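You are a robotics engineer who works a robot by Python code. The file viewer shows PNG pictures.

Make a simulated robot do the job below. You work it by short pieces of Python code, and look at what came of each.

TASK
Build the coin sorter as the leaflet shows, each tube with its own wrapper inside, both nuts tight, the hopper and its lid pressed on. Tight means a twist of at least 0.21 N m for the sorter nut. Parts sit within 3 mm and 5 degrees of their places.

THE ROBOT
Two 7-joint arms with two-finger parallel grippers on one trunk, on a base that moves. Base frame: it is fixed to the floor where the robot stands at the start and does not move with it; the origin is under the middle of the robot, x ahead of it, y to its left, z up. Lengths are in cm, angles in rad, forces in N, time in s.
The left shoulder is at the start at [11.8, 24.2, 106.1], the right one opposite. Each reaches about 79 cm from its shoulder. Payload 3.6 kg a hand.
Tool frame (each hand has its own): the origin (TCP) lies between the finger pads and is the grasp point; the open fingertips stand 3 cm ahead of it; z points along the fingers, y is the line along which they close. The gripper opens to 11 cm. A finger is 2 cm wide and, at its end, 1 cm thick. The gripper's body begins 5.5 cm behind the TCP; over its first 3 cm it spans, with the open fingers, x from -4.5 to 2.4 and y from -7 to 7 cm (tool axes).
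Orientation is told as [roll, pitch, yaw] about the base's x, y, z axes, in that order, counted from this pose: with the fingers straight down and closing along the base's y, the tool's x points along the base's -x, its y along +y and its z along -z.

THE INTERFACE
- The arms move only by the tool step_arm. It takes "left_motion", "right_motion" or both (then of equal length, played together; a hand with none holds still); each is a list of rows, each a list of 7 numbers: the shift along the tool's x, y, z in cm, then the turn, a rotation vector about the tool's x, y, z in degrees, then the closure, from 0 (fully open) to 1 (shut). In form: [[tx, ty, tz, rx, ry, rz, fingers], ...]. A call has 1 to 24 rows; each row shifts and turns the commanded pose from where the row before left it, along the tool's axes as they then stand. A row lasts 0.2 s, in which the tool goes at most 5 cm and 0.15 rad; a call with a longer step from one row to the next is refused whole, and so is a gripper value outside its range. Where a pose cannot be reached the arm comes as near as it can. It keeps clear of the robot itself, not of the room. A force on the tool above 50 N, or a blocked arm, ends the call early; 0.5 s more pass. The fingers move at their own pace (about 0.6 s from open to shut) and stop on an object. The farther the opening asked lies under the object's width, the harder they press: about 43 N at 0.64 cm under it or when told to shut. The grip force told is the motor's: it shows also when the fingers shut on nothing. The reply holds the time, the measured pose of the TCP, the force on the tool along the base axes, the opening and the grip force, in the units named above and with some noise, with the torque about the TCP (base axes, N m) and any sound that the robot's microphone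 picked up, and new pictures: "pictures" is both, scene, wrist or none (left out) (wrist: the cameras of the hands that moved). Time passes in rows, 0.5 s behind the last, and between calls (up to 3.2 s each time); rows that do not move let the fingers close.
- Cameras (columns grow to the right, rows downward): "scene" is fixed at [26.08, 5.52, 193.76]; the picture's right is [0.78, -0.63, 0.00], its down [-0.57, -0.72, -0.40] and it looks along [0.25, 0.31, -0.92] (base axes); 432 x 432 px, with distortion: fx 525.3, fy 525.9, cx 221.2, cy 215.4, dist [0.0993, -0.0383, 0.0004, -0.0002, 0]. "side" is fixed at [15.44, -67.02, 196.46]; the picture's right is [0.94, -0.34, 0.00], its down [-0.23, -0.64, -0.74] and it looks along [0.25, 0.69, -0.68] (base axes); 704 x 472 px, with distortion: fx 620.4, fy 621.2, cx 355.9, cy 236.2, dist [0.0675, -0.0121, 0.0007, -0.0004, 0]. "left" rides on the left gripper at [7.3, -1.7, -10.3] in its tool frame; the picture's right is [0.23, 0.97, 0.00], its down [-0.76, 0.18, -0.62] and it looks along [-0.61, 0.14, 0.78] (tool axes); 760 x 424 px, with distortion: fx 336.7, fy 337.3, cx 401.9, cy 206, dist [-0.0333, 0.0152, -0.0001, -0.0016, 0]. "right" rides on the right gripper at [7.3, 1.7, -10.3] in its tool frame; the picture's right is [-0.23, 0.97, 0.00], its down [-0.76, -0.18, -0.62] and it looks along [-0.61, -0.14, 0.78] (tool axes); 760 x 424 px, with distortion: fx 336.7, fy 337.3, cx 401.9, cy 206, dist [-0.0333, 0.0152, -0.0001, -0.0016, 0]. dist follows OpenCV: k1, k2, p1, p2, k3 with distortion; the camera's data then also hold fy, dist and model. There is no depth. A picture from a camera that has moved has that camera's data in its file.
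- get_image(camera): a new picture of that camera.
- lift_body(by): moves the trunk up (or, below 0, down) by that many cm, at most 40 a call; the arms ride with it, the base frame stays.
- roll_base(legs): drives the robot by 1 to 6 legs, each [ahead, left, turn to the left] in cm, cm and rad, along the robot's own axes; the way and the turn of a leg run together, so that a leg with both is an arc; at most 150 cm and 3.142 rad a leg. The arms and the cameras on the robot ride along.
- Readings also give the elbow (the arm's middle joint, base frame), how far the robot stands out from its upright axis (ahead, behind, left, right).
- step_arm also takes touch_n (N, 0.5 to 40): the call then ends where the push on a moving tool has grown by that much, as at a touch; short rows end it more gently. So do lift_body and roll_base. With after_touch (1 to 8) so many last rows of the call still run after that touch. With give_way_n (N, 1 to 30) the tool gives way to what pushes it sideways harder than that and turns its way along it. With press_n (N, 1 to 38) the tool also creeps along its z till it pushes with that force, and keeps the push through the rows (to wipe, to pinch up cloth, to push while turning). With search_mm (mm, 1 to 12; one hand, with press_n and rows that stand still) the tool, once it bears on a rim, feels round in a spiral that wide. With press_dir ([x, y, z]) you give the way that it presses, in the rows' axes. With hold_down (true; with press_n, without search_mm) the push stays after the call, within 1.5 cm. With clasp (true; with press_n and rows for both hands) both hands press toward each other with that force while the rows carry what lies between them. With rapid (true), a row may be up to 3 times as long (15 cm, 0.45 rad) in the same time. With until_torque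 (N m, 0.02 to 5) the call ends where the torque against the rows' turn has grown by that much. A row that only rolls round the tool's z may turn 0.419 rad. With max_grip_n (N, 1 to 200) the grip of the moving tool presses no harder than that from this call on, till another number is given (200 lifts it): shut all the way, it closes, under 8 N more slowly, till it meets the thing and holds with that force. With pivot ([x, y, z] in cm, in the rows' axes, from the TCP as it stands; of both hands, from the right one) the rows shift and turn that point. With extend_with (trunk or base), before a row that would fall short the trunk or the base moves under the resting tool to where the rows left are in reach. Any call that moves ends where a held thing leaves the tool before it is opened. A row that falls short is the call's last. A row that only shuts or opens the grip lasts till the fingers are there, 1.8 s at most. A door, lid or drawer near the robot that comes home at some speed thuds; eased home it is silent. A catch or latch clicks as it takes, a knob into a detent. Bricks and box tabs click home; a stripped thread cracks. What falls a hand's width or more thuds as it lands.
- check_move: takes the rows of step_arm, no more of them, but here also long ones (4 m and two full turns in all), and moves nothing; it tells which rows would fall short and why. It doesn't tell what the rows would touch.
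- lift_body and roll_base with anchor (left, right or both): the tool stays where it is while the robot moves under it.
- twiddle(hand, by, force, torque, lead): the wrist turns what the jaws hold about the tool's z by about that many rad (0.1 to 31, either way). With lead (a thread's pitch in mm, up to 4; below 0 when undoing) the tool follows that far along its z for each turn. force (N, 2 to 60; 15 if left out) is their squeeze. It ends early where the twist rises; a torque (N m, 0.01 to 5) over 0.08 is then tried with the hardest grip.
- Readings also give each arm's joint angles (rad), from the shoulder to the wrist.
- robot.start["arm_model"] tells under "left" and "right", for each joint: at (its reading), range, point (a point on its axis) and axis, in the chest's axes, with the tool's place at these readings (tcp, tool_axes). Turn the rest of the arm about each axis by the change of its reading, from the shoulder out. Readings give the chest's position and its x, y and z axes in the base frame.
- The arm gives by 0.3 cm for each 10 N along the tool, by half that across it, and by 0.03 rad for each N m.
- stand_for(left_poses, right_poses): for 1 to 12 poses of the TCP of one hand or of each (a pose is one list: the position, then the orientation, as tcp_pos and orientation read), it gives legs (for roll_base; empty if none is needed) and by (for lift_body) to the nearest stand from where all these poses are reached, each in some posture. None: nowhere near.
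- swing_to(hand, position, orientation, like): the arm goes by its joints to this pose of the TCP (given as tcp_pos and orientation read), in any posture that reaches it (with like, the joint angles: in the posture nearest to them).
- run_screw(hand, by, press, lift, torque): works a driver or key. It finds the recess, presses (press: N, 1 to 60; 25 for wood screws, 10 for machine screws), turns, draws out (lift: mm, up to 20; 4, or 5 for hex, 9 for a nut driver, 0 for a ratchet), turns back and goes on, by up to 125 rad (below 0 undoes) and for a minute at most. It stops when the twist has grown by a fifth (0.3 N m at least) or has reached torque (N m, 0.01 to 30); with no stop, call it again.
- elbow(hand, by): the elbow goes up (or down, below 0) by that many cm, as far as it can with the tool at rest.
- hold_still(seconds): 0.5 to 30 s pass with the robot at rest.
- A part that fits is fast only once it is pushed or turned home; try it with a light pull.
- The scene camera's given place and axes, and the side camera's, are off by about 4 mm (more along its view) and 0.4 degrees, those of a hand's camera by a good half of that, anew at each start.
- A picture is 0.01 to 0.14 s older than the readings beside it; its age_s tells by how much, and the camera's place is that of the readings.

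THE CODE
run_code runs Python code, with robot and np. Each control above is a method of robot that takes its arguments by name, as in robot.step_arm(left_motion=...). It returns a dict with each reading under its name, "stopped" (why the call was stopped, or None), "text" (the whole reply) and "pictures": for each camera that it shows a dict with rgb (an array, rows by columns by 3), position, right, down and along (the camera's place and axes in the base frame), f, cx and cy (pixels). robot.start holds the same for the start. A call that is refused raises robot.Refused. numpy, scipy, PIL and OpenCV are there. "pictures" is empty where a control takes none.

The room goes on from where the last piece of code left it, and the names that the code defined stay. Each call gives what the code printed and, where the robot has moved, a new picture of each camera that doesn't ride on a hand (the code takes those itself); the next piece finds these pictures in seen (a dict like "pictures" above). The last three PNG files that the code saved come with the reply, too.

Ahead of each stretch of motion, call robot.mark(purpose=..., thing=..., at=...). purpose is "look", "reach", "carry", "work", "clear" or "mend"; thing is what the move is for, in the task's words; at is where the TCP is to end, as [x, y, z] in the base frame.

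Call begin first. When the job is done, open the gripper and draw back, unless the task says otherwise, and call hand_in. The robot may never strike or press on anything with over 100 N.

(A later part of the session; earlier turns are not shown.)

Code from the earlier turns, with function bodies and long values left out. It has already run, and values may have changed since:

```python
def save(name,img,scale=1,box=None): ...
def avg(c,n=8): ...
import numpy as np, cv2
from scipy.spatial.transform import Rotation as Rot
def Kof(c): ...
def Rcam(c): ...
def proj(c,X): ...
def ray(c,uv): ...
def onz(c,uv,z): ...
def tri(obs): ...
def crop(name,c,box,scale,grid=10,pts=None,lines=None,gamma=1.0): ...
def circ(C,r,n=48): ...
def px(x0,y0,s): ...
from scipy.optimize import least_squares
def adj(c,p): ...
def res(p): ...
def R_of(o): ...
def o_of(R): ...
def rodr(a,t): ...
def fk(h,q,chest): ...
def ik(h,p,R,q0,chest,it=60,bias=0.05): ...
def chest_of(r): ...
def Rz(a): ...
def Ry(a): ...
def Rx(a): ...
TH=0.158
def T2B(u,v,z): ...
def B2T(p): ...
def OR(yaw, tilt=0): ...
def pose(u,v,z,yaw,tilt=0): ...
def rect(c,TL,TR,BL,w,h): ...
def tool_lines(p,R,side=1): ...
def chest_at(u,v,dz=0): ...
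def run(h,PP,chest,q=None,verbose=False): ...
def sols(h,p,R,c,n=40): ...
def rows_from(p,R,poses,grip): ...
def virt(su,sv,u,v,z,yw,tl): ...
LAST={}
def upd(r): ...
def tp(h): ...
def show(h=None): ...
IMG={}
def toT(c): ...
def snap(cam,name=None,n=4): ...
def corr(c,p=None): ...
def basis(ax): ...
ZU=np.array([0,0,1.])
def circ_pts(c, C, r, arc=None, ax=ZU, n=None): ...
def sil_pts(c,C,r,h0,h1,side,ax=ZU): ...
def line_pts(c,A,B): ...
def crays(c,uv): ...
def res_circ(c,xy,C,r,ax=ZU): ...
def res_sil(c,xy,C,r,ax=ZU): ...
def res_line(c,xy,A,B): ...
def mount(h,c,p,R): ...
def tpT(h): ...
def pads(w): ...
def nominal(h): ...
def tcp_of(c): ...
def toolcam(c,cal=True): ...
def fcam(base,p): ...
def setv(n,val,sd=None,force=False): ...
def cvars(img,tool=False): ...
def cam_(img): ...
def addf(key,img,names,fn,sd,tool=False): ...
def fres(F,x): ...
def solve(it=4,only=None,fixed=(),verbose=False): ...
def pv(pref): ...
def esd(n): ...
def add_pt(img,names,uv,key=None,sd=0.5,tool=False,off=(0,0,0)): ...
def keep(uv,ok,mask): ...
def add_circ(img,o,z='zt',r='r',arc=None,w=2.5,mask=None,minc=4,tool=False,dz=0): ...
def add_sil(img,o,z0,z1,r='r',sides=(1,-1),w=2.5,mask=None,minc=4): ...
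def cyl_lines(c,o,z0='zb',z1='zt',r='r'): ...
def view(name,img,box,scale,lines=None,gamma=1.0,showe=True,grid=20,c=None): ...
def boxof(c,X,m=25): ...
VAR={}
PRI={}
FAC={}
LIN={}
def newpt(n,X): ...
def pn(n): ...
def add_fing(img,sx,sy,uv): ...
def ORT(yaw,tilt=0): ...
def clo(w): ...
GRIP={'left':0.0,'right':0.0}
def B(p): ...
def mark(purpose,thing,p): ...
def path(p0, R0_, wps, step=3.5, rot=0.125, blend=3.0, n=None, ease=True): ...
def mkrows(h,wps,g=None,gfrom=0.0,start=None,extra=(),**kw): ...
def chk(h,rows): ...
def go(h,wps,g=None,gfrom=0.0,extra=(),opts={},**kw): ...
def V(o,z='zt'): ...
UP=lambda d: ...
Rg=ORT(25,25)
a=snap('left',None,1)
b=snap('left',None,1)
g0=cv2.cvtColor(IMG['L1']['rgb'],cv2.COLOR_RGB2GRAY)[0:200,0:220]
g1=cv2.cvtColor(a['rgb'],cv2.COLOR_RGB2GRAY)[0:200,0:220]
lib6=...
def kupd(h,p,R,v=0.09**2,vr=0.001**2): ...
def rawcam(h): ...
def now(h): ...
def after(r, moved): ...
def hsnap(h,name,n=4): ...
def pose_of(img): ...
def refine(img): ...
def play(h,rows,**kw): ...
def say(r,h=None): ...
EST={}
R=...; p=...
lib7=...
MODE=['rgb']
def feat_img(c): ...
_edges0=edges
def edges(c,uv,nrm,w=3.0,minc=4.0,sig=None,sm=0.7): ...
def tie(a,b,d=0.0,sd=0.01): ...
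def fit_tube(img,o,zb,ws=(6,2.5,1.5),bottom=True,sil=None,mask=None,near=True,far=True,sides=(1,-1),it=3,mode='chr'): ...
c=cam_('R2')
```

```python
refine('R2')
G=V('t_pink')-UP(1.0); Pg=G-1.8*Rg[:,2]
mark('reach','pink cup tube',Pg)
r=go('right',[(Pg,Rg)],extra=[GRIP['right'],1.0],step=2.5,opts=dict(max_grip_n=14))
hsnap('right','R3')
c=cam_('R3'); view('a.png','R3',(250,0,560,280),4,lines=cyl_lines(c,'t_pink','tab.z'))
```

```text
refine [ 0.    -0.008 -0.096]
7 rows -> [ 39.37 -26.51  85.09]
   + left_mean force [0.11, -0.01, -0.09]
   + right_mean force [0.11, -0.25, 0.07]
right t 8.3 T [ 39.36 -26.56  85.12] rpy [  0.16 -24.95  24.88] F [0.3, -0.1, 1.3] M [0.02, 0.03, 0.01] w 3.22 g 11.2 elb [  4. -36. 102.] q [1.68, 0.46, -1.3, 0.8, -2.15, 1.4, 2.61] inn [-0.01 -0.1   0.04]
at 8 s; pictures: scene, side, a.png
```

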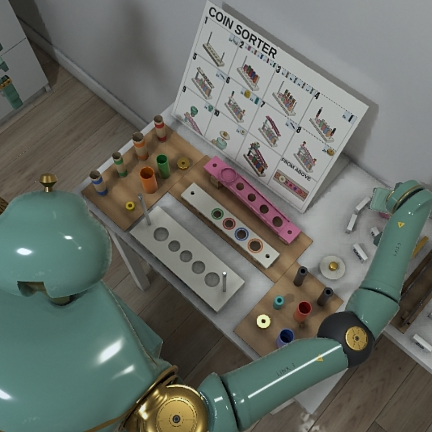

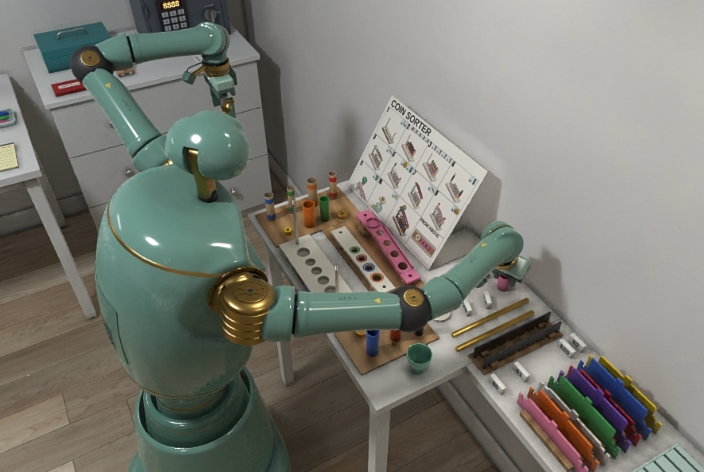

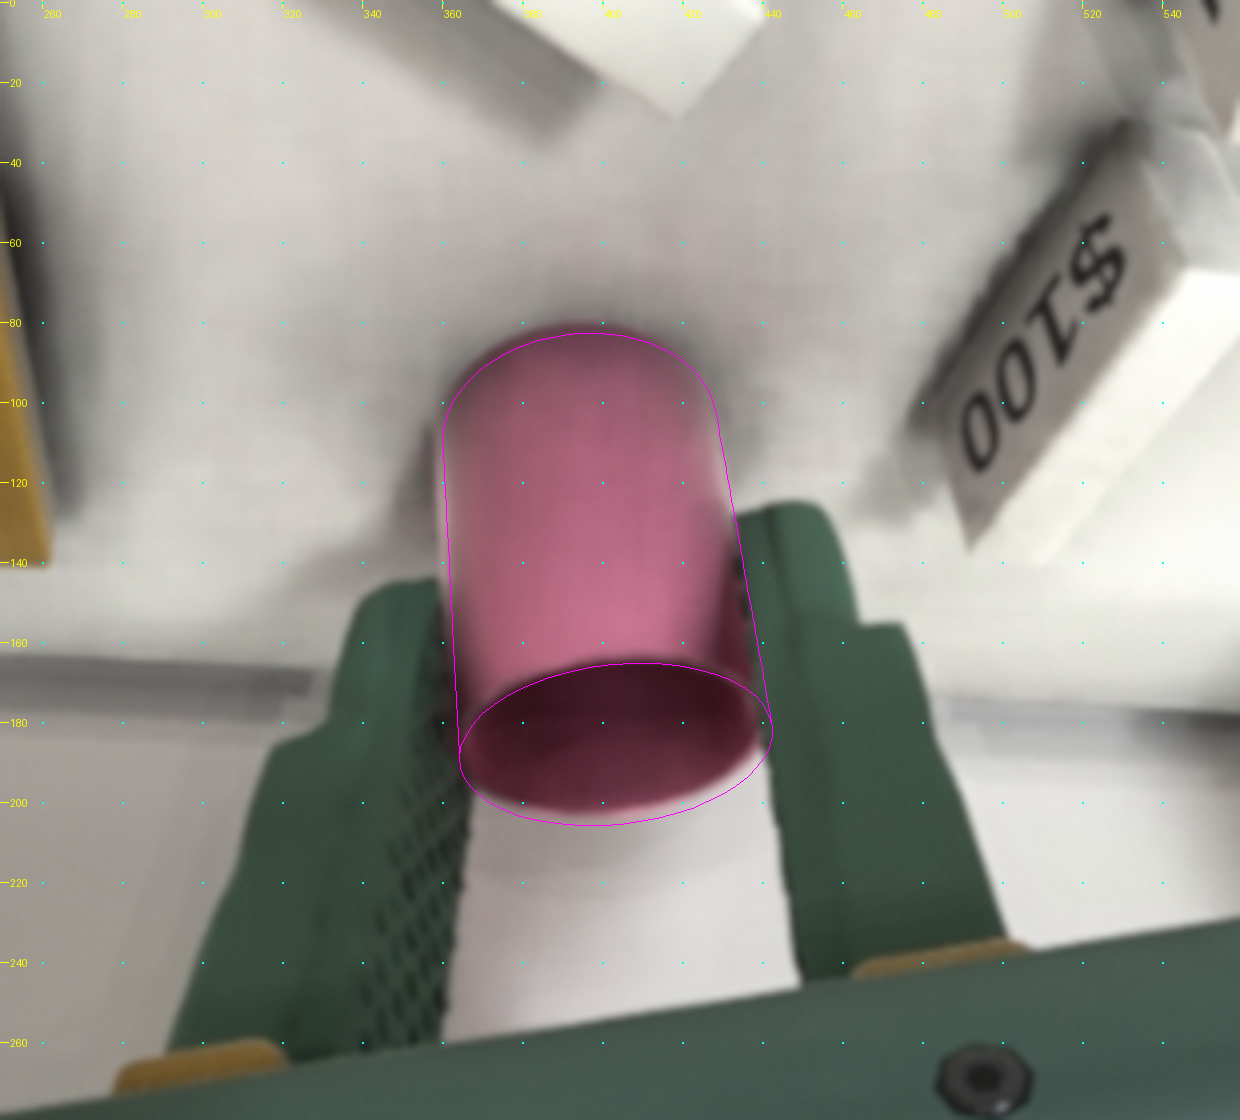

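```python
def sim(h,ps,bias=0.0,q=None,every=3):
    q=np.array(LAST[h+'_joint angles']) if q is None else q; c=chest_of(LAST)
    for i,(p,R) in enumerate(ps):
        q,ep,er,P_=ik(h,T2B(*p),Rz(TH)@R,q,c,it=12 if bias else 5,bias=bias)
        if i%every==0 or i==len(ps)-1: print(i,p.round(1),q.round(2),round(ep,2),'elb',B2T(P_[3]).round(0),'wr',B2T(P_[5]).round(0))
    return q
c=cam_('R3')
add_sil('R3','t_pink',80.5,81.6,w=3); MODE[0]='chr'; add_sil('R3','t_pink',80.5,81.6,w=3); add_circ('R3','t_pink',z='tab.z',arc=(-65,65),w=4); add_circ('R3','t_pink',arc=(130,230),w=4); MODE[0]='rgb'; add_circ('R3','t_pink',r='ri',arc=(-60,45),w=3)
setv('t_pink.r',1.66,0.02,force=True)
solve(4); [pv(k) for k in ['t_pink','tab','right','R3','R2','p_pink','base']]
p,R=pose_of('R3'); HB=R.T@(V('t_pink','tab.z')-p); HA=R.T@ZU; print('bottom in tool',HB,'axis',HA)
view('a.png','R3',(330,60,470,220),7,lines=cyl_lines(cam_('R3'),'t_pink','tab.z'))
refine('R3')
Rp=Rz(np.radians(82))@R
tgt=V('p_pink')+UP(2.0); Ph=tgt-Rp@HB
p0,R_0=now('right')
wps=[(p0+[-1,0,8],R_0),(np.array([16,-8,101.]),Rz(np.radians(50))@R_0),(Ph+[0.5,-0.5,8],Rp),(Ph,Rp)]
rows,ps=mkrows('right',wps,blend=6); print(len(rows),chk('right',rows)); sim('right',ps); sim('right',ps,0.05);
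```

```text
t_pink u=40.047(0.097) v=-26.227(0.047) zt=84.393(0.095) r=1.646(0.007) ri=1.533(0.011)
tab z=80.063(0.106)
right c0=0.096(0.041) c1=0.032(0.059) c2=-0.374(0.092) c3=0.004(0.002) c4=-0.002(0.002) c5=-0.002(0.002)
R3 n0=0.025(0.039) n1=0.027(0.039) n2=0.012(0.042) n3=0.000(0.001) n4=0.000(0.001) n5=0.000(0.001)
R2 n0=-0.046(0.040) n1=-0.124(0.040) n2=0.026(0.045) n3=0.000(0.001) n4=-0.000(0.001) n5=-0.000(0.001)
p_pink u=0.188(0.110) v=7.561(0.096) zt=82.165(0.125)
base z=82.165(0.124)
bottom in tool [ 1.4711884  -0.01690077  4.90747221] axis [-0.42162673  0.00267877 -0.90676553]
refine [0.016 0.029 0.019]
21 True
0 [ 39.2 -26.5  86.3] [ 1.7   0.48 -1.3   0.83 -2.16  1.41  2.62] 0.0 elb [  4. -36. 103.] wr [ 32. -30. 104.]
3 [ 36.  -24.5  93.9] [ 1.82  0.58 -1.32  1.09 -2.15  1.58  2.63] 0.0 elb [  3. -39. 106.] wr [ 29. -29. 111.]
6 [ 28.3 -18.2  96.7] [ 1.84  0.67 -1.3   1.47 -2.09  1.67  2.6 ] 0.0 elb [  1. -42. 107.] wr [ 23. -24. 114.]
9 [ 20.6 -11.8  99.4] [ 1.88  0.66 -1.27  1.71 -2.01  1.74  2.54] 0.0 elb [  1. -42. 108.] wr [ 17. -19. 117.]
12 [ 13.   -5.2 100.2] [ 1.89  0.56 -1.24  1.88 -1.94  1.75  2.53] 0.0 elb [  3. -39. 108.] wr [ 12. -13. 117.]
15 [ 5.6  1.8 98.4] [ 1.85  0.38 -1.26  1.98 -1.93  1.71  2.55] 0.0 elb [  5. -34. 107.] wr [  7.  -6. 116.]
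18 [ 0.7  6.6 93.5] [ 1.77  0.24 -1.34  2.02 -2.    1.63  2.57] 0.0 elb [  6. -29. 104.] wr [  3.  -1. 111.]
20 [ 0.4  6.9 89.2] [ 1.69  0.24 -1.41  2.04 -2.08  1.56  2.59] 0.0 elb [  6. -29. 102.] wr [  3.  -1. 106.]
0 [ 39.2 -26.5  86.3] [ 1.7   0.48 -1.31  0.83 -2.15  1.41  2.62] 0.0 elb [  4. -37. 103.] wr [ 32. -30. 104.]
3 [ 36.  -24.5  93.9] [ 1.83  0.58 -1.34  1.09 -2.13  1.57  2.64] 0.0 elb [  3. -39. 106.] wr [ 29. -29. 111.]
6 [ 28.3 -18.2  96.7] [ 1.86  0.67 -1.33  1.47 -2.07  1.65  2.61] 0.0 elb [  1. -42. 107.] wr [ 23. -24. 114.]
9 [ 20.6 -11.8  99.4] [ 1.9   0.67 -1.3   1.71 -1.98  1.71  2.55] 0.0 elb [  1. -42. 108.] wr [ 17. -19. 117.]
12 [ 13.   -5.2 100.2] [ 1.91  0.57 -1.28  1.88 -1.91  1.72  2.54] 0.0 elb [  3. -39. 109.] wr [ 12. -13. 117.]
15 [ 5.6  1.8 98.4] [ 1.88  0.39 -1.29  1.98 -1.89  1.67  2.56] 0.0 elb [  5. -34. 108.] wr [  7.  -6. 116.]
18 [ 0.7  6.6 93.5] [ 1.8   0.24 -1.37  2.02 -1.96  1.59  2.58] 0.0 elb [  6. -29. 105.] wr [  3.  -1. 111.]
20 [ 0.4  6.9 89.2] [ 1.72  0.24 -1.44  2.04 -2.05  1.53  2.6 ] 0.0 elb [  6. -29. 102.] wr [  3.  -1. 106.]
at 8 s; pictures: scene, side, a.png
```

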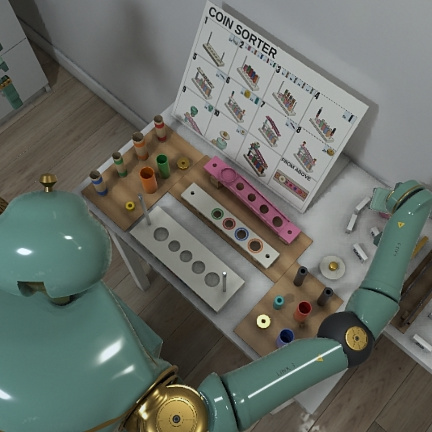

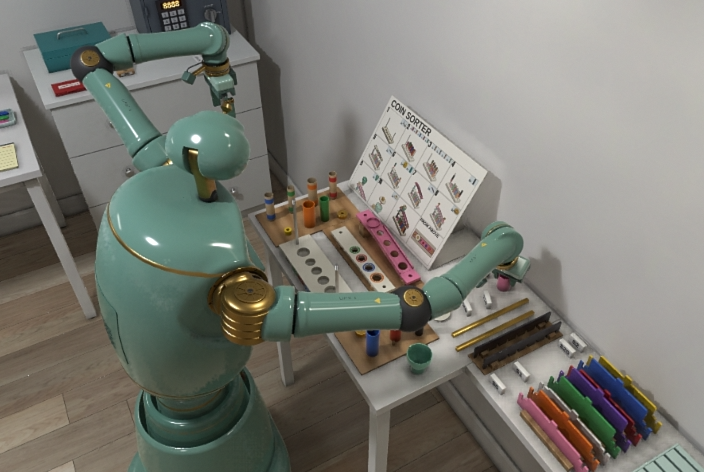

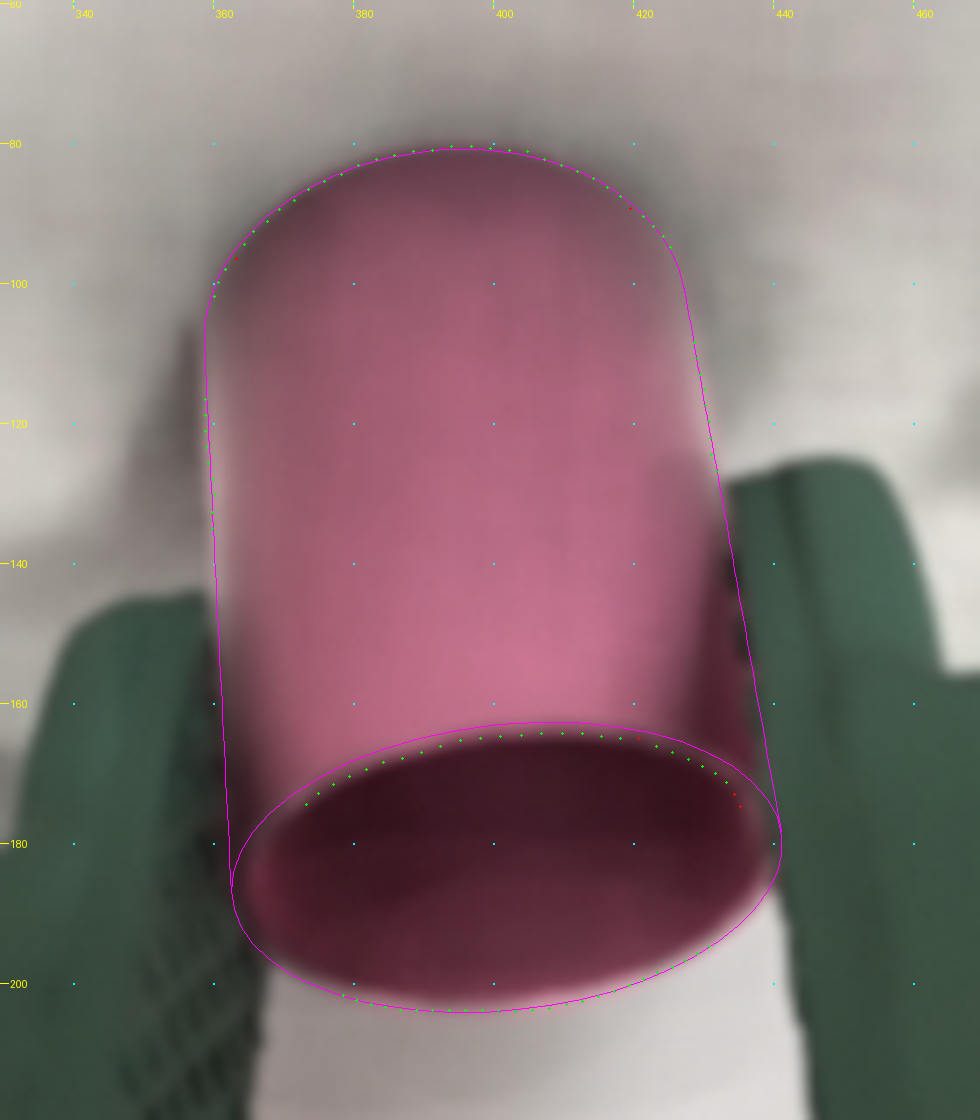

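```python
mark('carry','pink cup tube',Ph-UP(3))
wps=[(p0+[-1,0,8],R_0),(np.array([15,-7,99.]),Rz(np.radians(52))@R_0),(Ph+[0.3,-0.3,5],Rp)]
r=go('right',wps,blend=6)
hsnap('right','R4')
for n,rr in dict(p_pink=1.75,p_green=1.3,p_red=1.38,p_blue=1.48,p_orange=1.68).items(): setv(n+'.r',rr)
POCK=['p_pink','p_green','p_red','p_blue','p_orange']
def wlines(c):
    L=[proj(c,circ(V(n),VAR[n+'.r'])) for n in POCK if (V(n)-c['position'])@c['along']>2]
    L+=[proj(c,np.linspace(V(n+'_bot'),V(n+'_top'),8)) for n in ['rodL','rodR'] if min((V(n+'_top')-c['position'])@c['along'],(V(n+'_bot')-c['position'])@c['along'])>2]
    return L
c=cam_('R4'); view('a.png','R4',(100,0,700,300),2.6,lines=wlines(c))
```

```text
19 rows -> [ 0.7   6.56 94.24]
right t 12.6 T [ 0.71  6.46 94.38] rpy [  0.37 -24.84 106.93] F [-1.1, -0.7, -0.3] M [0.01, 0.0, -0.01] w 3.22 g 11.0 elb [  6. -29. 105.] q [1.8, 0.23, -1.33, 2.01, -1.97, 1.64, 2.56] inn [ 0.02 -0.12  0.18]
at 13 s; pictures: scene, side, a.png
```

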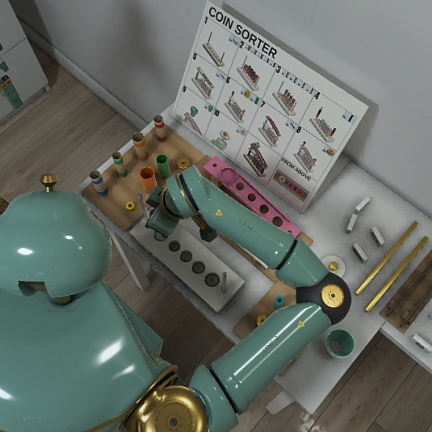

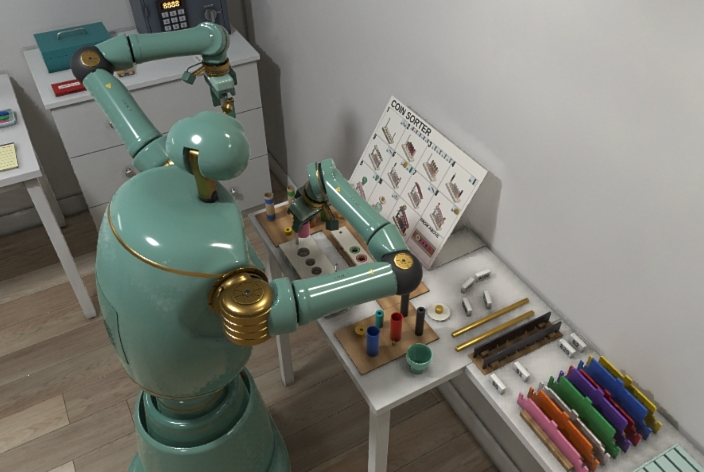

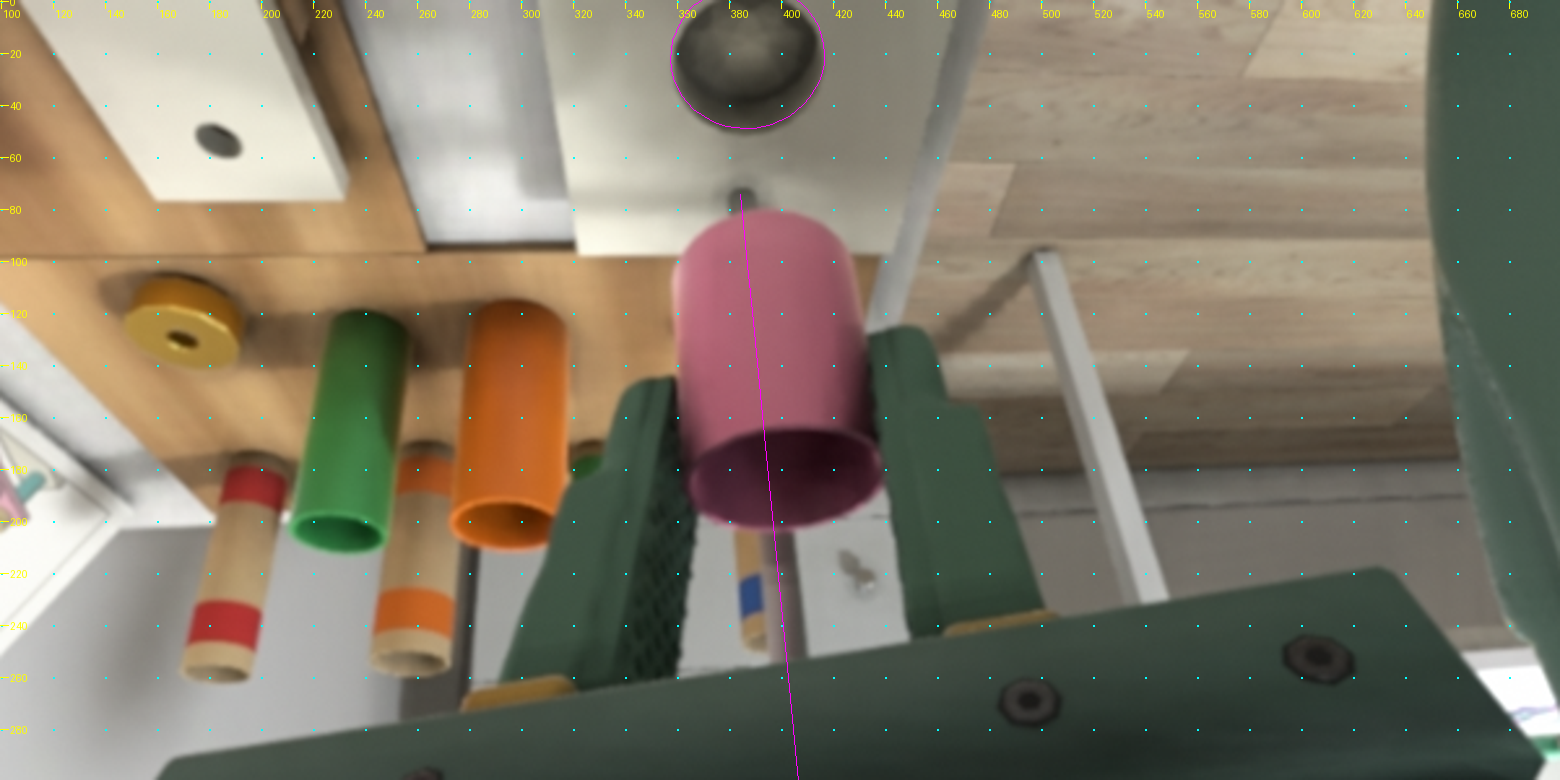

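```python
lib8=r'''
def add_line(img,a,b,t0=0.05,t1=0.95,w=2.5,mask=None,minc=4):
    A,Bq=V(a),V(b); c=cam_(img); key=f'l:{a}:{b}'; FAC.pop((img,key),None)
    t=np.linspace(t0,t1,60); X=A+np.outer(t,Bq-A); uv=proj(c,X); H,Wd=c['rgb'].shape[:2]
    vis=((X-c['position'])@c['along']>3)&(uv[:,0]>4)&(uv[:,0]<Wd-5)&(uv[:,1]>4)&(uv[:,1]<H-5)
    if vis.sum()<3: return
    uv,nr=line_pts(c,X[vis][0],X[vis][-1]); e=keep(*edges(c,uv,nr,w,minc),mask)
    if len(e)<4: return
    xy=crays(c,e); addf(key,img,pn(a)+pn(b),lambda c,*x:res_line(c,xy,np.array(x[:3]),np.array(x[3:])),esd(len(e))*1.3); FAC[(img,key)]['e']=e
def drop(pred):
    for k in [k for k in FAC if pred(k)]: del FAC[k]
def report(img):
    print(img,{k[1]:(len(F['r']),round(float(np.median(F['r'])),2),round(float(np.sqrt(np.mean(F['r']**2))),2)) for k,F in FAC.items() if k[0]==img and 'r' in F})
FIXC=('left.','right.','scene.','side.','fing.')
'''
open('lib8.py','w').write(lib8); exec(lib8)
f=px(100,0,2.6)
for n,XY in dict(g_L=(218,141),nut1=(183,340),b_FL=(579,254),t_green=(339,532),w_red=(216,671),w_orange=(411,661)).items(): add_pt('R4',pn(n),f(*XY),sd=0.8)
solve(3)
MODE[0]='rgb'
setv('g_L.r',0.45); add_circ('R4','g_L',w=2)
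for im in ['S1','D1','S0','D0']:
    for n in POCK:
        if im in('D0',) and n=='p_orange': add_circ(im,n,w=1.5,arc=(-180,20))
        elif im!='D1': add_circ(im,n,w=1.5)
for n in POCK[:4]: add_circ('L0',n,w=2)
add_circ('R4','p_pink',w=3)
add_line('R4','b_FL','b_FR',w=3); add_line('R4','b_FL','b_NL',0.05,0.2,w=3)
solve(4); add_circ('R4','p_pink',w=2); setv('base.floor',81.2)
add_circ('R4','p_pink',z='base.floor',arc=(130,230),w=4); solve(3)
for k in POCK+['base','right','R4','g_L','tab']: pv(k)
report('R4')
c=cam_('R4'); view('a.png','R4',(300,0,480,120),8,lines=wlines(c),gamma=0.7)
c=cam_('L0'); view('b.png','L0',(270,90,440,160),9,lines=None)
```

```text
p_pink u=0.187(0.049) v=7.605(0.059) zt=82.243(0.089) r=1.718(0.007)
p_green u=0.182(0.050) v=3.415(0.056) zt=82.244(0.089) r=1.335(0.010)
p_red u=0.202(0.049) v=-0.172(0.053) zt=82.244(0.089) r=1.395(0.010)
p_blue u=0.206(0.049) v=-3.969(0.052) zt=82.244(0.089) r=1.499(0.010)
p_orange u=0.216(0.051) v=-8.073(0.052) zt=82.243(0.089) r=1.665(0.015)
base z=82.244(0.089) floor=81.179(0.092)
right c0=0.106(0.036) c1=0.053(0.056) c2=-0.472(0.069) c3=0.004(0.002) c4=-0.002(0.002) c5=-0.002(0.001)
R4 n0=0.008(0.048) n1=-0.020(0.047) n2=-0.055(0.050) n3=0.000(0.001) n4=0.000(0.001) n5=-0.000(0.001)
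g_L u=12.378(0.062) v=9.450(0.075) zt=82.428(0.101) r=0.450(0.007)
tab z=80.111(0.097)
R4 {'pt:g_L.u': (2, 0.23, 0.23), 'pt:nut1.u': (2, -0.02, 0.03), 'pt:b_FL.u': (2, 0.37, 0.61), 'pt:t_green.u': (2, 0.26, 0.36), 'pt:w_red.u': (2, 0.29, 0.43), 'pt:w_orange.u': (2, -0.04, 0.29), 'c:g_L:zt:r': (18, 0.01, 0.09), 'l:b_FL:b_FR': (25, 0.01, 0.35), 'l:b_FL:b_NL': (6, 0.01, 0.06), 'c:p_pink:zt:r': (64, 0.01, 0.25), 'c:p_pink:base.floor:r': (21, -0.11, 0.66)}
at 13 s; pictures: a.png, b.png
```

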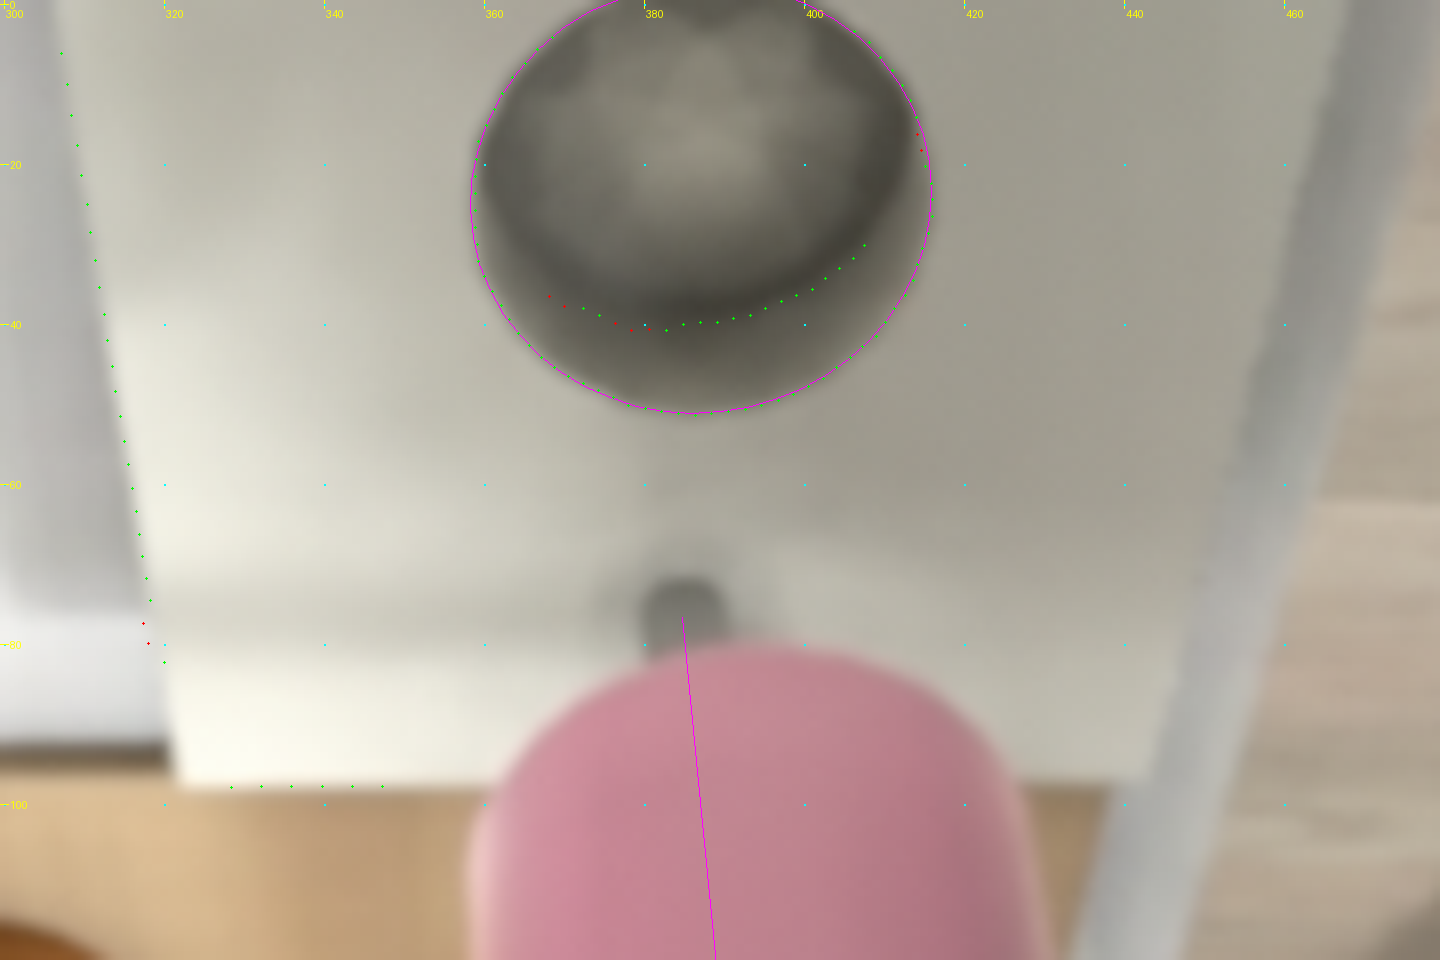

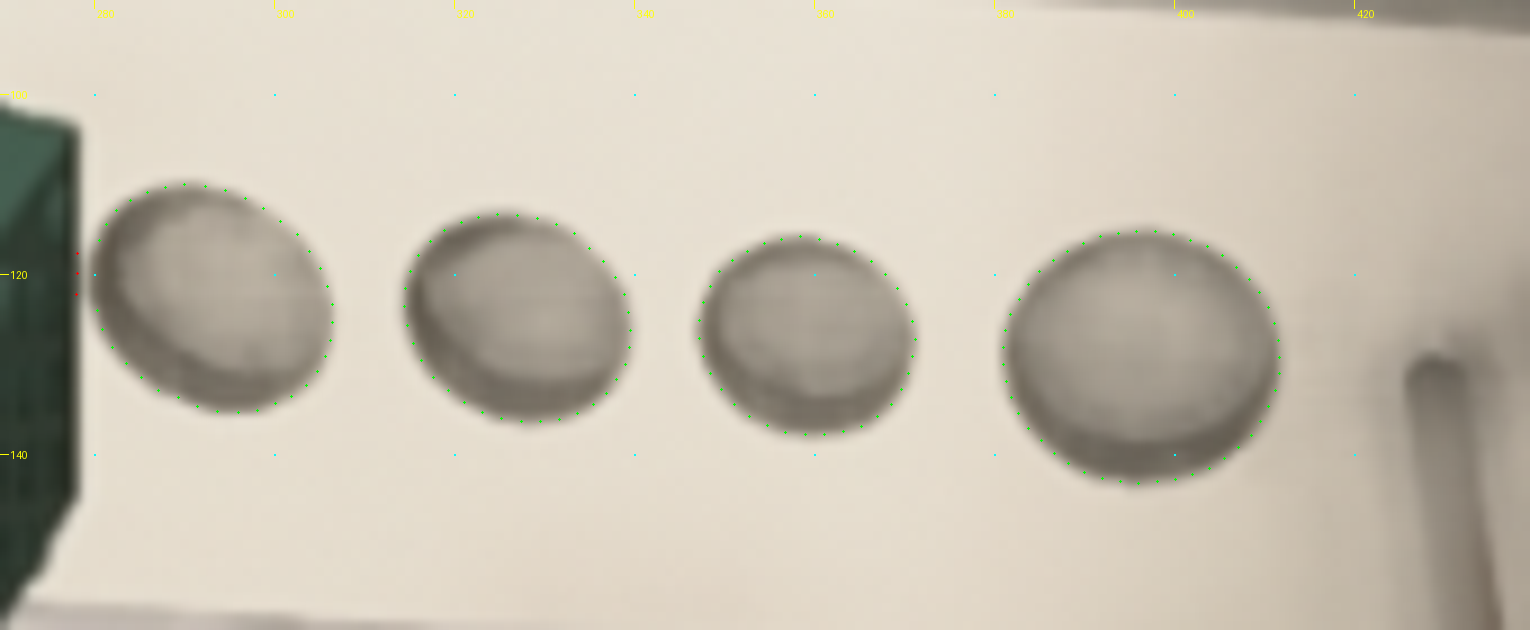

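```python
lib9=r'''
def held_fit(img,Hb,Ha,r,parts,ws=(3,2),pri=(0.1,0.1,0.1,0.02,0.02),mode='chr',verbose=True,fitr=0.0):
    # Hb: bottom centre in tool frame, Ha: up axis in tool frame; parts: ('sil',h0,h1,sides) / ('circ',h,arc[,radius])
    c=toolcam(IMG[img]); e1,e2,_=basis(Ha); x=np.zeros(6); old=MODE[0]
    def geo(x):
        ax=Ha+x[3]*e1+x[4]*e2; ax=ax/np.linalg.norm(ax); return Hb+x[:3]+(Ha-ax)*HP[0],ax,r+x[5]
    for w in ws:
        b,ax,rr=geo(x); D=[]
        for pt in parts:
            MODE[0]=mode
            if pt[0]=='sil':
                for s in pt[3]:
                    uv,nr=sil_pts(c,b,rr,pt[1],pt[2],s,ax); e=keep(*edges(c,uv,nr,w),None)
                    if len(e)>2: D.append((pt,e,crays(c,e)))
            else:
                if len(pt)>4: MODE[0]=pt[4]
                uv,nr=circ_pts(c,b+ax*pt[1],pt[3] if len(pt)>3 and pt[3] else rr,pt[2],ax); e=keep(*edges(c,uv,nr,w),None)
                if len(e)>2: D.append((pt,e,crays(c,e)))
        def f(x,split=False):
            b,ax,rr=geo(x); o=[]
            for pt,e,xy in D:
                q=res_sil(c,xy,b,rr,ax) if pt[0]=='sil' else res_circ(c,xy,b+ax*pt[1],pt[3] if len(pt)>3 and pt[3] else rr,ax)
                o.append(q if split else np.sign(q)*np.sqrt(np.log1p((q/0.7)**2))*0.7/esd(len(q)))
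            return o if split else np.r_[np.concatenate(o),x[:5]/np.array(pri),x[5]/max(fitr,1e-4)]
        x=least_squares(f,x).x
    MODE[0]=old; b,ax,rr=geo(x)
    if verbose: print('held: d',(b-Hb).round(3),'tilt deg',np.degrees(x[3:5]).round(2),'r',round(rr,3),'res',[(d[0][0],round(float(np.median(q)),2),round(float(q.std()),2)) for d,q in zip(D,f(x,True))])
    HE[img]=np.concatenate([d[1] for d in D])
    return b,ax
HE={}; HP=[0.0]
def held_lines(img,Hb,Ha,r,h):
    c=toolcam(IMG[img]); return [circ_pts(c,Hb,r,(-90,90),Ha,90)[0],circ_pts(c,Hb+h*Ha,r,None,Ha,90)[0]]+[sil_pts(c,Hb,r,0,h,s,Ha)[0] for s in(1,-1)]
def align(R,Ha):
    a=R@Ha; w=np.cross(a,ZU); s=np.linalg.norm(w)
    return Rot.from_rotvec(w/max(s,1e-12)*np.arctan2(s,a[2])).as_matrix()@R
'''
open('lib9.py','w').write(lib9); exec(lib9)
p,R=pose_of('R3'); HB=R.T@(V('t_pink','tab.z')-p); HA=R.T@ZU; hc=VAR['t_pink.zt']-VAR['tab.z']; print(HB,hc)
HP[0]=3.3
parts=[('sil',0.3,1.5,(1,-1)),('circ',0,(-70,70)),('circ',hc,(130,230)),('circ',hc,(-60,45),VAR['t_pink.ri'],'rgb')]
for im in ['R3','R4']: b,ax=held_fit(im,HB,HA,VAR['t_pink.r'],parts)
refine('R4')
Rp=align(now('right')[1],HA); Ph=V('p_pink')+UP(0.6)-Rp@HB
r=go('right',[(Ph,Rp)],step=2.5)
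hsnap('right','R5')
add_circ('R5','p_pink',w=3,arc=(-80,80)); add_circ('R5','g_L',w=3); add_line('R5','b_FL','b_FR',w=3); solve(3); add_circ('R5','p_pink',w=2,arc=(-80,80)); solve(2); report('R5')
b,ax=held_fit('R5',HB,HA,VAR['t_pink.r'],parts)
p,R=pose_of('R5'); print('bottom - pocket',(p+R@HB-V('p_pink')).round(3),(p+R@b-V('p_pink')).round(3)); pv('R5'); pv('p_pink')
c=cam_('R5'); view('a.png','R5',(320,30,480,170),8,lines=[proj(c,circ(V('p_pink'),VAR['p_pink.r']))]+held_lines('R5',HB,HA,VAR['t_pink.r'],hc),gamma=0.7)
```

```text
[ 1.51238417e+00 -4.47786398e-03  4.83483534e+00] 4.334138036783301
held: d [ 0.003 -0.001 -0.01 ] tilt deg [-0.07  0.08] r 1.648 res [('sil', 0.07, 0.23), ('sil', 0.05, 0.18), ('circ', -0.07, 0.3), ('circ', 0.01, 0.25), ('circ', -0.02, 0.19)]
held: d [ 0.033  0.017 -0.087] tilt deg [-0.75 -0.54] r 1.648 res [('sil', 0.14, 0.25), ('sil', 0.12, 0.42), ('circ', -0.22, 0.36), ('circ', -0.04, 0.19), ('circ', 0.07, 0.36)]
refine [-0.002 -0.059  0.008]
5 rows -> [ 0.39  6.97 87.87]
right t 14.3 T [ 0.39  7.02 87.87] rpy [ 7.0000e-02 -2.5320e+01  1.0711e+02] F [0.4, -0.5, 0.3] M [0.01, -0.03, 0.01] w 3.22 g 11.1 elb [  6. -29. 101.] q [1.67, 0.23, -1.44, 2.03, -2.09, 1.53, 2.59] inn [-0.    0.11  0.02]
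R5 {'c:g_L:zt:r': (22, 0.01, 0.11), 'l:b_FL:b_FR': (41, -0.02, 0.3), 'c:p_pink:zt:r': (41, 0.06, 0.64)}
held: d [ 0.007 -0.003 -0.033] tilt deg [-0.69  0.6 ] r 1.647 res [('sil', 0.03, 0.16), ('sil', 0.03, 0.16), ('circ', -0.18, 0.4), ('circ', -0.04, 0.24), ('circ', 0.09, 0.86)]
bottom - pocket [-0.05   0.067  0.581] [-0.041  0.049  0.608]
R5 n0=0.025(0.036) n1=-0.021(0.036) n2=-0.001(0.038) n3=0.000(0.001) n4=-0.000(0.001) n5=0.000(0.001)
p_pink u=0.208(0.038) v=7.610(0.055) zt=82.259(0.079) r=1.721(0.006)
at 14 s; pictures: scene, side, a.png
```

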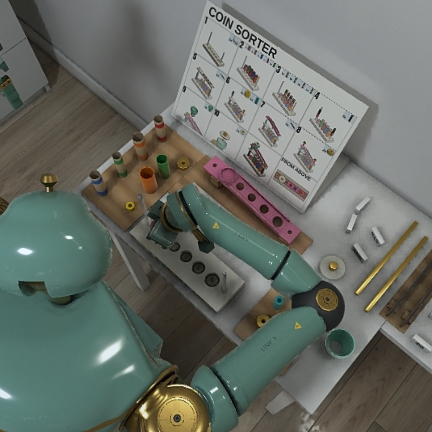

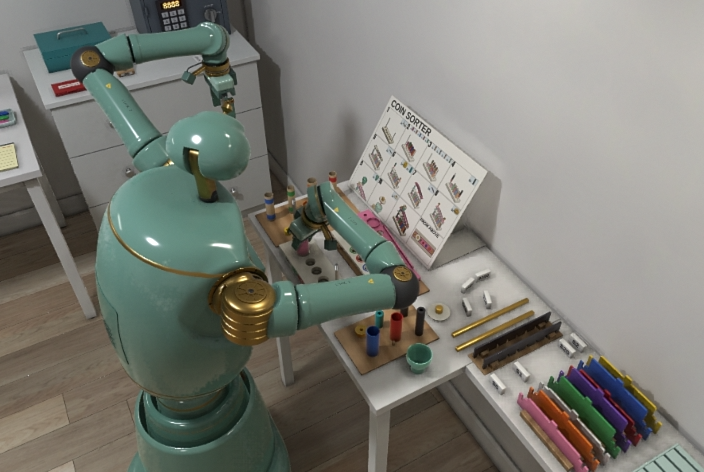

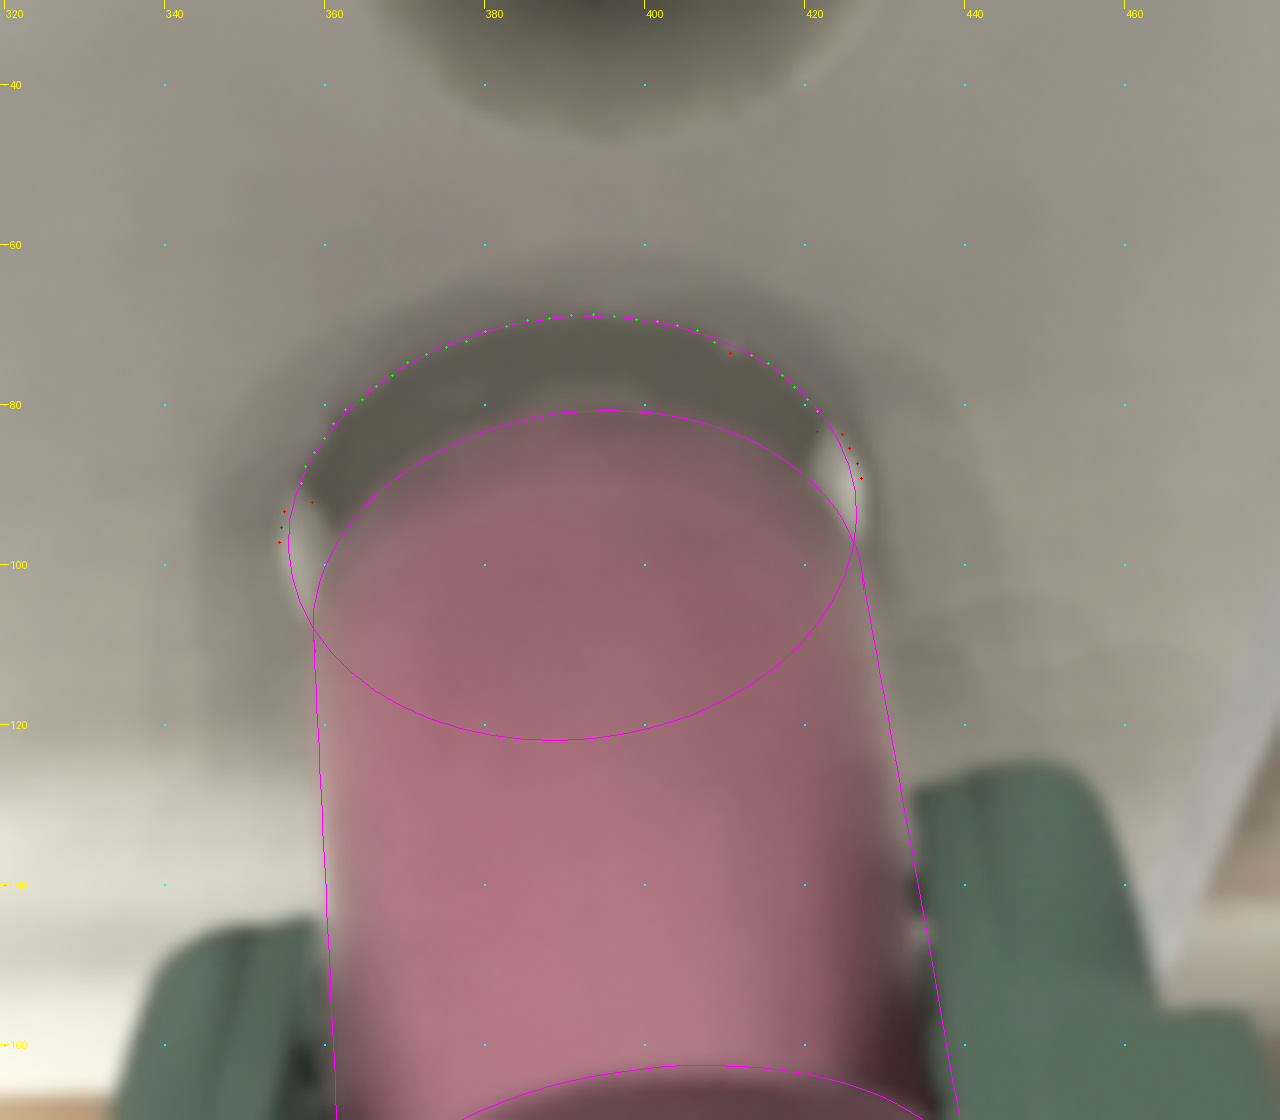

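```python
def lower(h,dxy,depth,first=0.2,step=0.4,touch=3.0,R1=None,**kw):
    p,R=now(h); R1=R if R1 is None else R1
    n=int(np.ceil((depth-first)/step)); zs=np.r_[first,np.linspace(first,depth,n+1)[1:]]
    ps=[(p+[dxy[0],dxy[1],-z],R1) for z in zs]
    rows=rows_from(p,R,ps,GRIP[h]); r=play(h,rows,touch_n=touch,**kw)
    print('went',(now(h)[0]-p).round(2)); return r
refine('R5'); p,R=now('right'); d=V('p_pink')-(p+R@(HB+b)/2)
r=lower('right',d[:2],0.6+1.1+0.3)
p,R=now('right'); print('bottom',p+R@HB)
hsnap('right','R6')
c=cam_('R6'); view('a.png','R6',(300,30,500,230),6,lines=[proj(c,circ(V('p_pink'),VAR['p_pink.r']))]+held_lines('R6',HB,HA,VAR['t_pink.r'],hc),gamma=0.7)
```

```text
refine [-0.025 -0.014 -0.017]
   + stopped in row 4 (right hand) the force on the tool changed by as much as was asked; the commanded pose now lies on the row's line, as far along as the tool got
   STOPPED stopped in row 4 (right hand): the force on the tool changed by as much as was asked; the commanded pose now lies on the row's line, as far along as the tool got
right t 15.5 T [ 0.41  7.09 87.55] rpy [ 8.0000e-02 -2.5260e+01  1.0704e+02] F [0.0, -1.4, 0.6] M [-0.04, -0.01, -0.02] w 3.22 g 11.0 elb [  6. -29. 101.] q [1.67, 0.24, -1.44, 2.03, -2.1, 1.53, 2.59] inn [-0.    0.11  0.02]
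went [ 0.05  0.08 -0.31]
bottom [ 0.20853524  7.75519568 82.52984121]
at 16 s; pictures: scene, side, a.png
```

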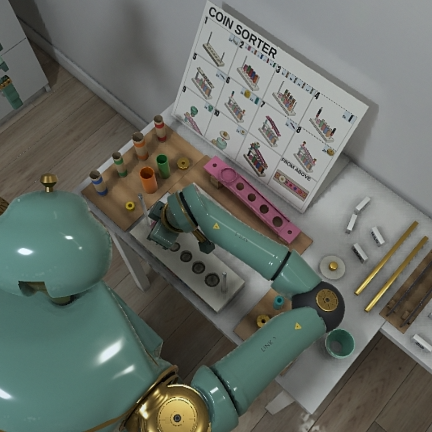

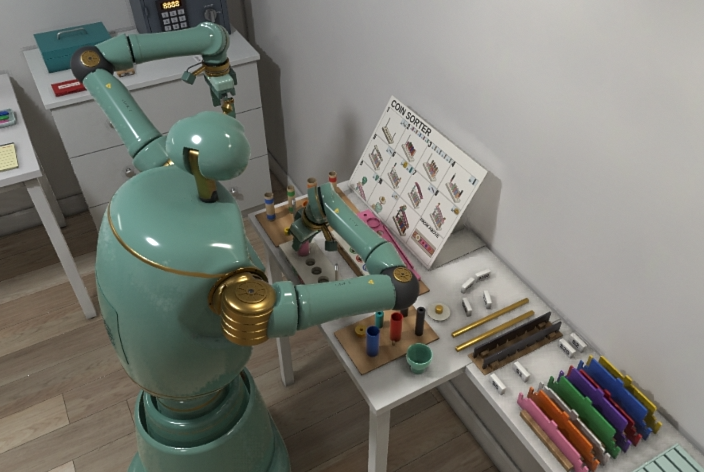

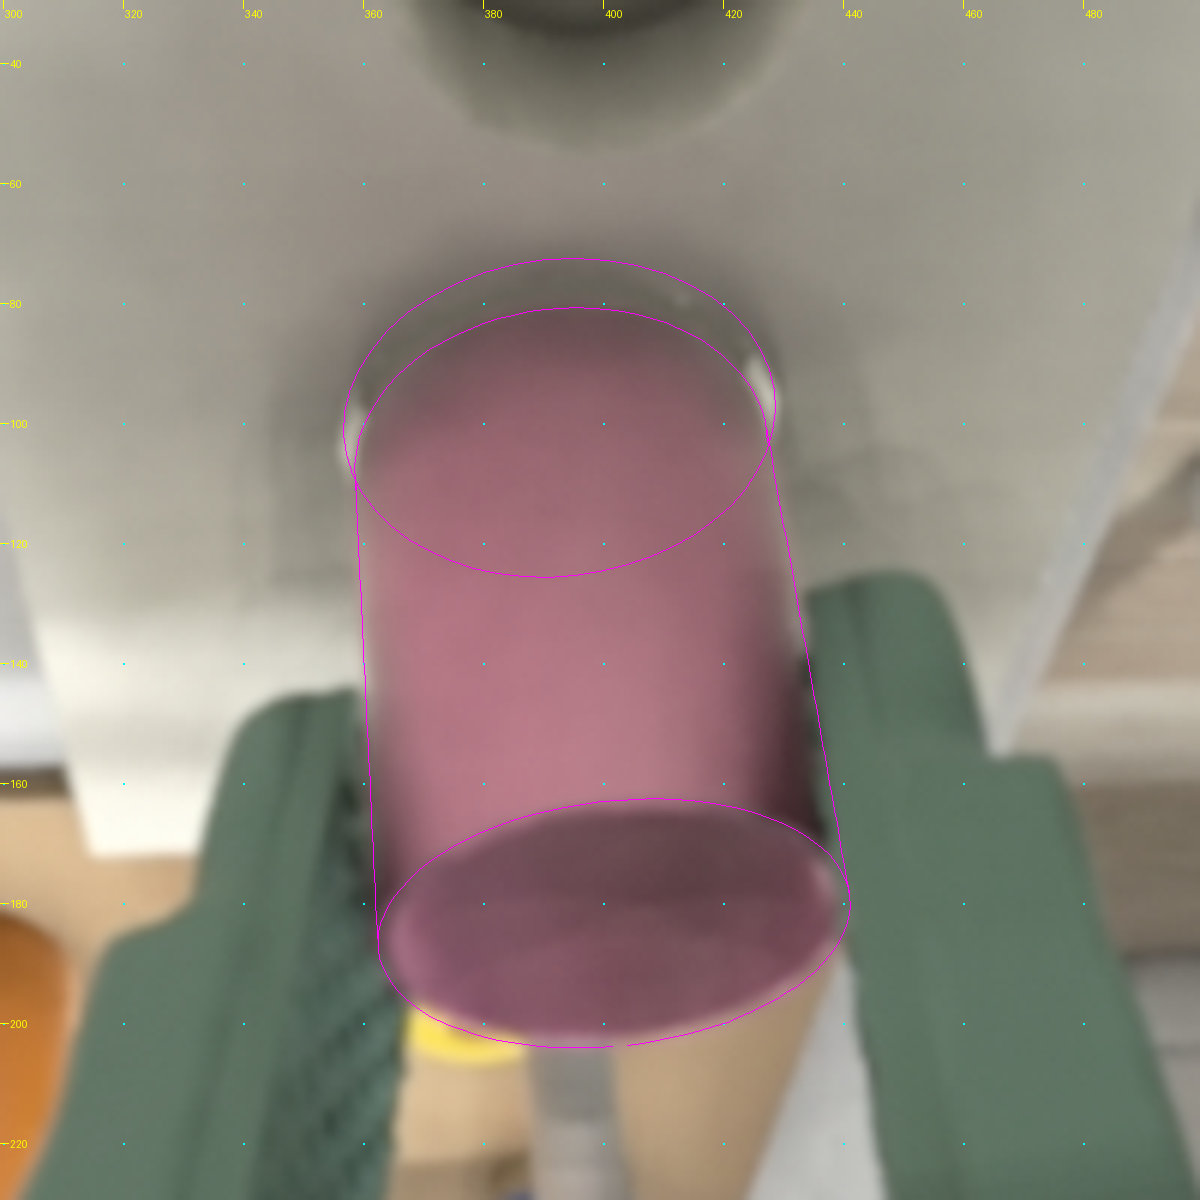

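```python
print(r['text'])
for im,arc in [('R5',(-60,55)),('R6',(-55,50))]:
    add_circ(im,'p_pink',w=2,arc=arc,minc=2); add_circ(im,'g_L',w=3); add_line(im,'b_FL','b_FR',w=3); add_line(im,'b_FL','b_NL',0.03,0.2,w=3); add_circ(im,'p_green',w=3,arc=(120,240),minc=2)
solve(4); report('R5'); report('R6')
for im in ['R5','R6']:
    p,R=pose_of(im); print(im,p.round(3),'bottom - pocket',(p+R@HB-V('p_pink')).round(3))
b,ax=held_fit('R6',HB,HA,VAR['t_pink.r'],parts)
view('a.png','R6',(100,0,700,300),2.6)
view('b.png','R5',(100,0,700,300),2.6)
q=snap('side','D2'); crop('c.png',cam_('D2'),(270,180,360,280),11)
```

```text
clock: 15.5
left_tcp_pos: [32.36, 85.58, 107.26]
left_orientation: [0.006, -0.002, 0.154]
left_wrist_force: [-0.9, -0.6, 0.1]
left_moment: [0.03, 0.02, -0.02]
left_gripper_width: 11.0
left_grip_force: 0.1
left_joint angles: [0.808, 2.344, -0.36, 2.03, 2.866, -1.85, 0.684]
left_elbow: [3.33, 81.83, 125.72]
right_tcp_pos: [42.7, 47.65, 87.6]
right_orientation: [0.0, -0.439, 2.027]
right_wrist_force: [0.0, -1.4, 0.6]
right_moment: [-0.04, -0.01, -0.02]
right_gripper_width: 3.22
right_grip_force: 11.0
right_joint angles: [1.669, 0.237, -1.442, 2.028, -2.096, 1.532, 2.587]
right_elbow: [53.61, 12.97, 101.07]
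right joints allow a turn about the tool's z of: [0.873, -5.76]
trunk travel left (down, up): [-17.8, 58.5]
robot x, y, heading: [6.87, 34.26, 0.157]
stands out: [48.6, 31.0, 54.5, 34.7]
chest position: [17.02, 35.86, 106.61]
chest axes: [[0.9494, 0.147, -0.2775], [-0.1531, 0.9882, 0.0], [0.2743, 0.0425, 0.9607]]
stopped in row 4 (right hand): the force on the tool changed by as much as was asked; the commanded pose now lies on the row's line, as far along as the tool got
R5 {'c:p_pink:zt:r': (29, -0.15, 0.38), 'c:g_L:zt:r': (22, 0.04, 0.14), 'l:b_FL:b_FR': (42, 0.06, 0.3), 'l:b_FL:b_NL': (6, -0.16, 0.81), 'c:p_green:zt:r': (30, -0.13, 0.96)}
R6 {'c:p_pink:zt:r': (20, 0.69, 1.23), 'c:g_L:zt:r': (20, -0.15, 0.66), 'l:b_FL:b_FR': (45, -0.1, 0.49), 'l:b_FL:b_NL': (5, 0.79, 0.73), 'c:p_green:zt:r': (29, 0.09, 1.36)}
R5 [ 0.346  6.98  87.887] bottom - pocket [-0.062  0.043  0.625]
R6 [ 0.447  7.106 87.508] bottom - pocket [0.033 0.155 0.244]
held: d [ 0.027  0.004 -0.045] tilt deg [-0.47  0.72] r 1.647 res [('sil', 0.12, 0.14), ('sil', 0.05, 0.24), ('circ', -0.17, 0.38), ('circ', -0.05, 0.32), ('circ', 0.06, 0.85)]
at 16 s; pictures: a.png, b.png, c.png
```

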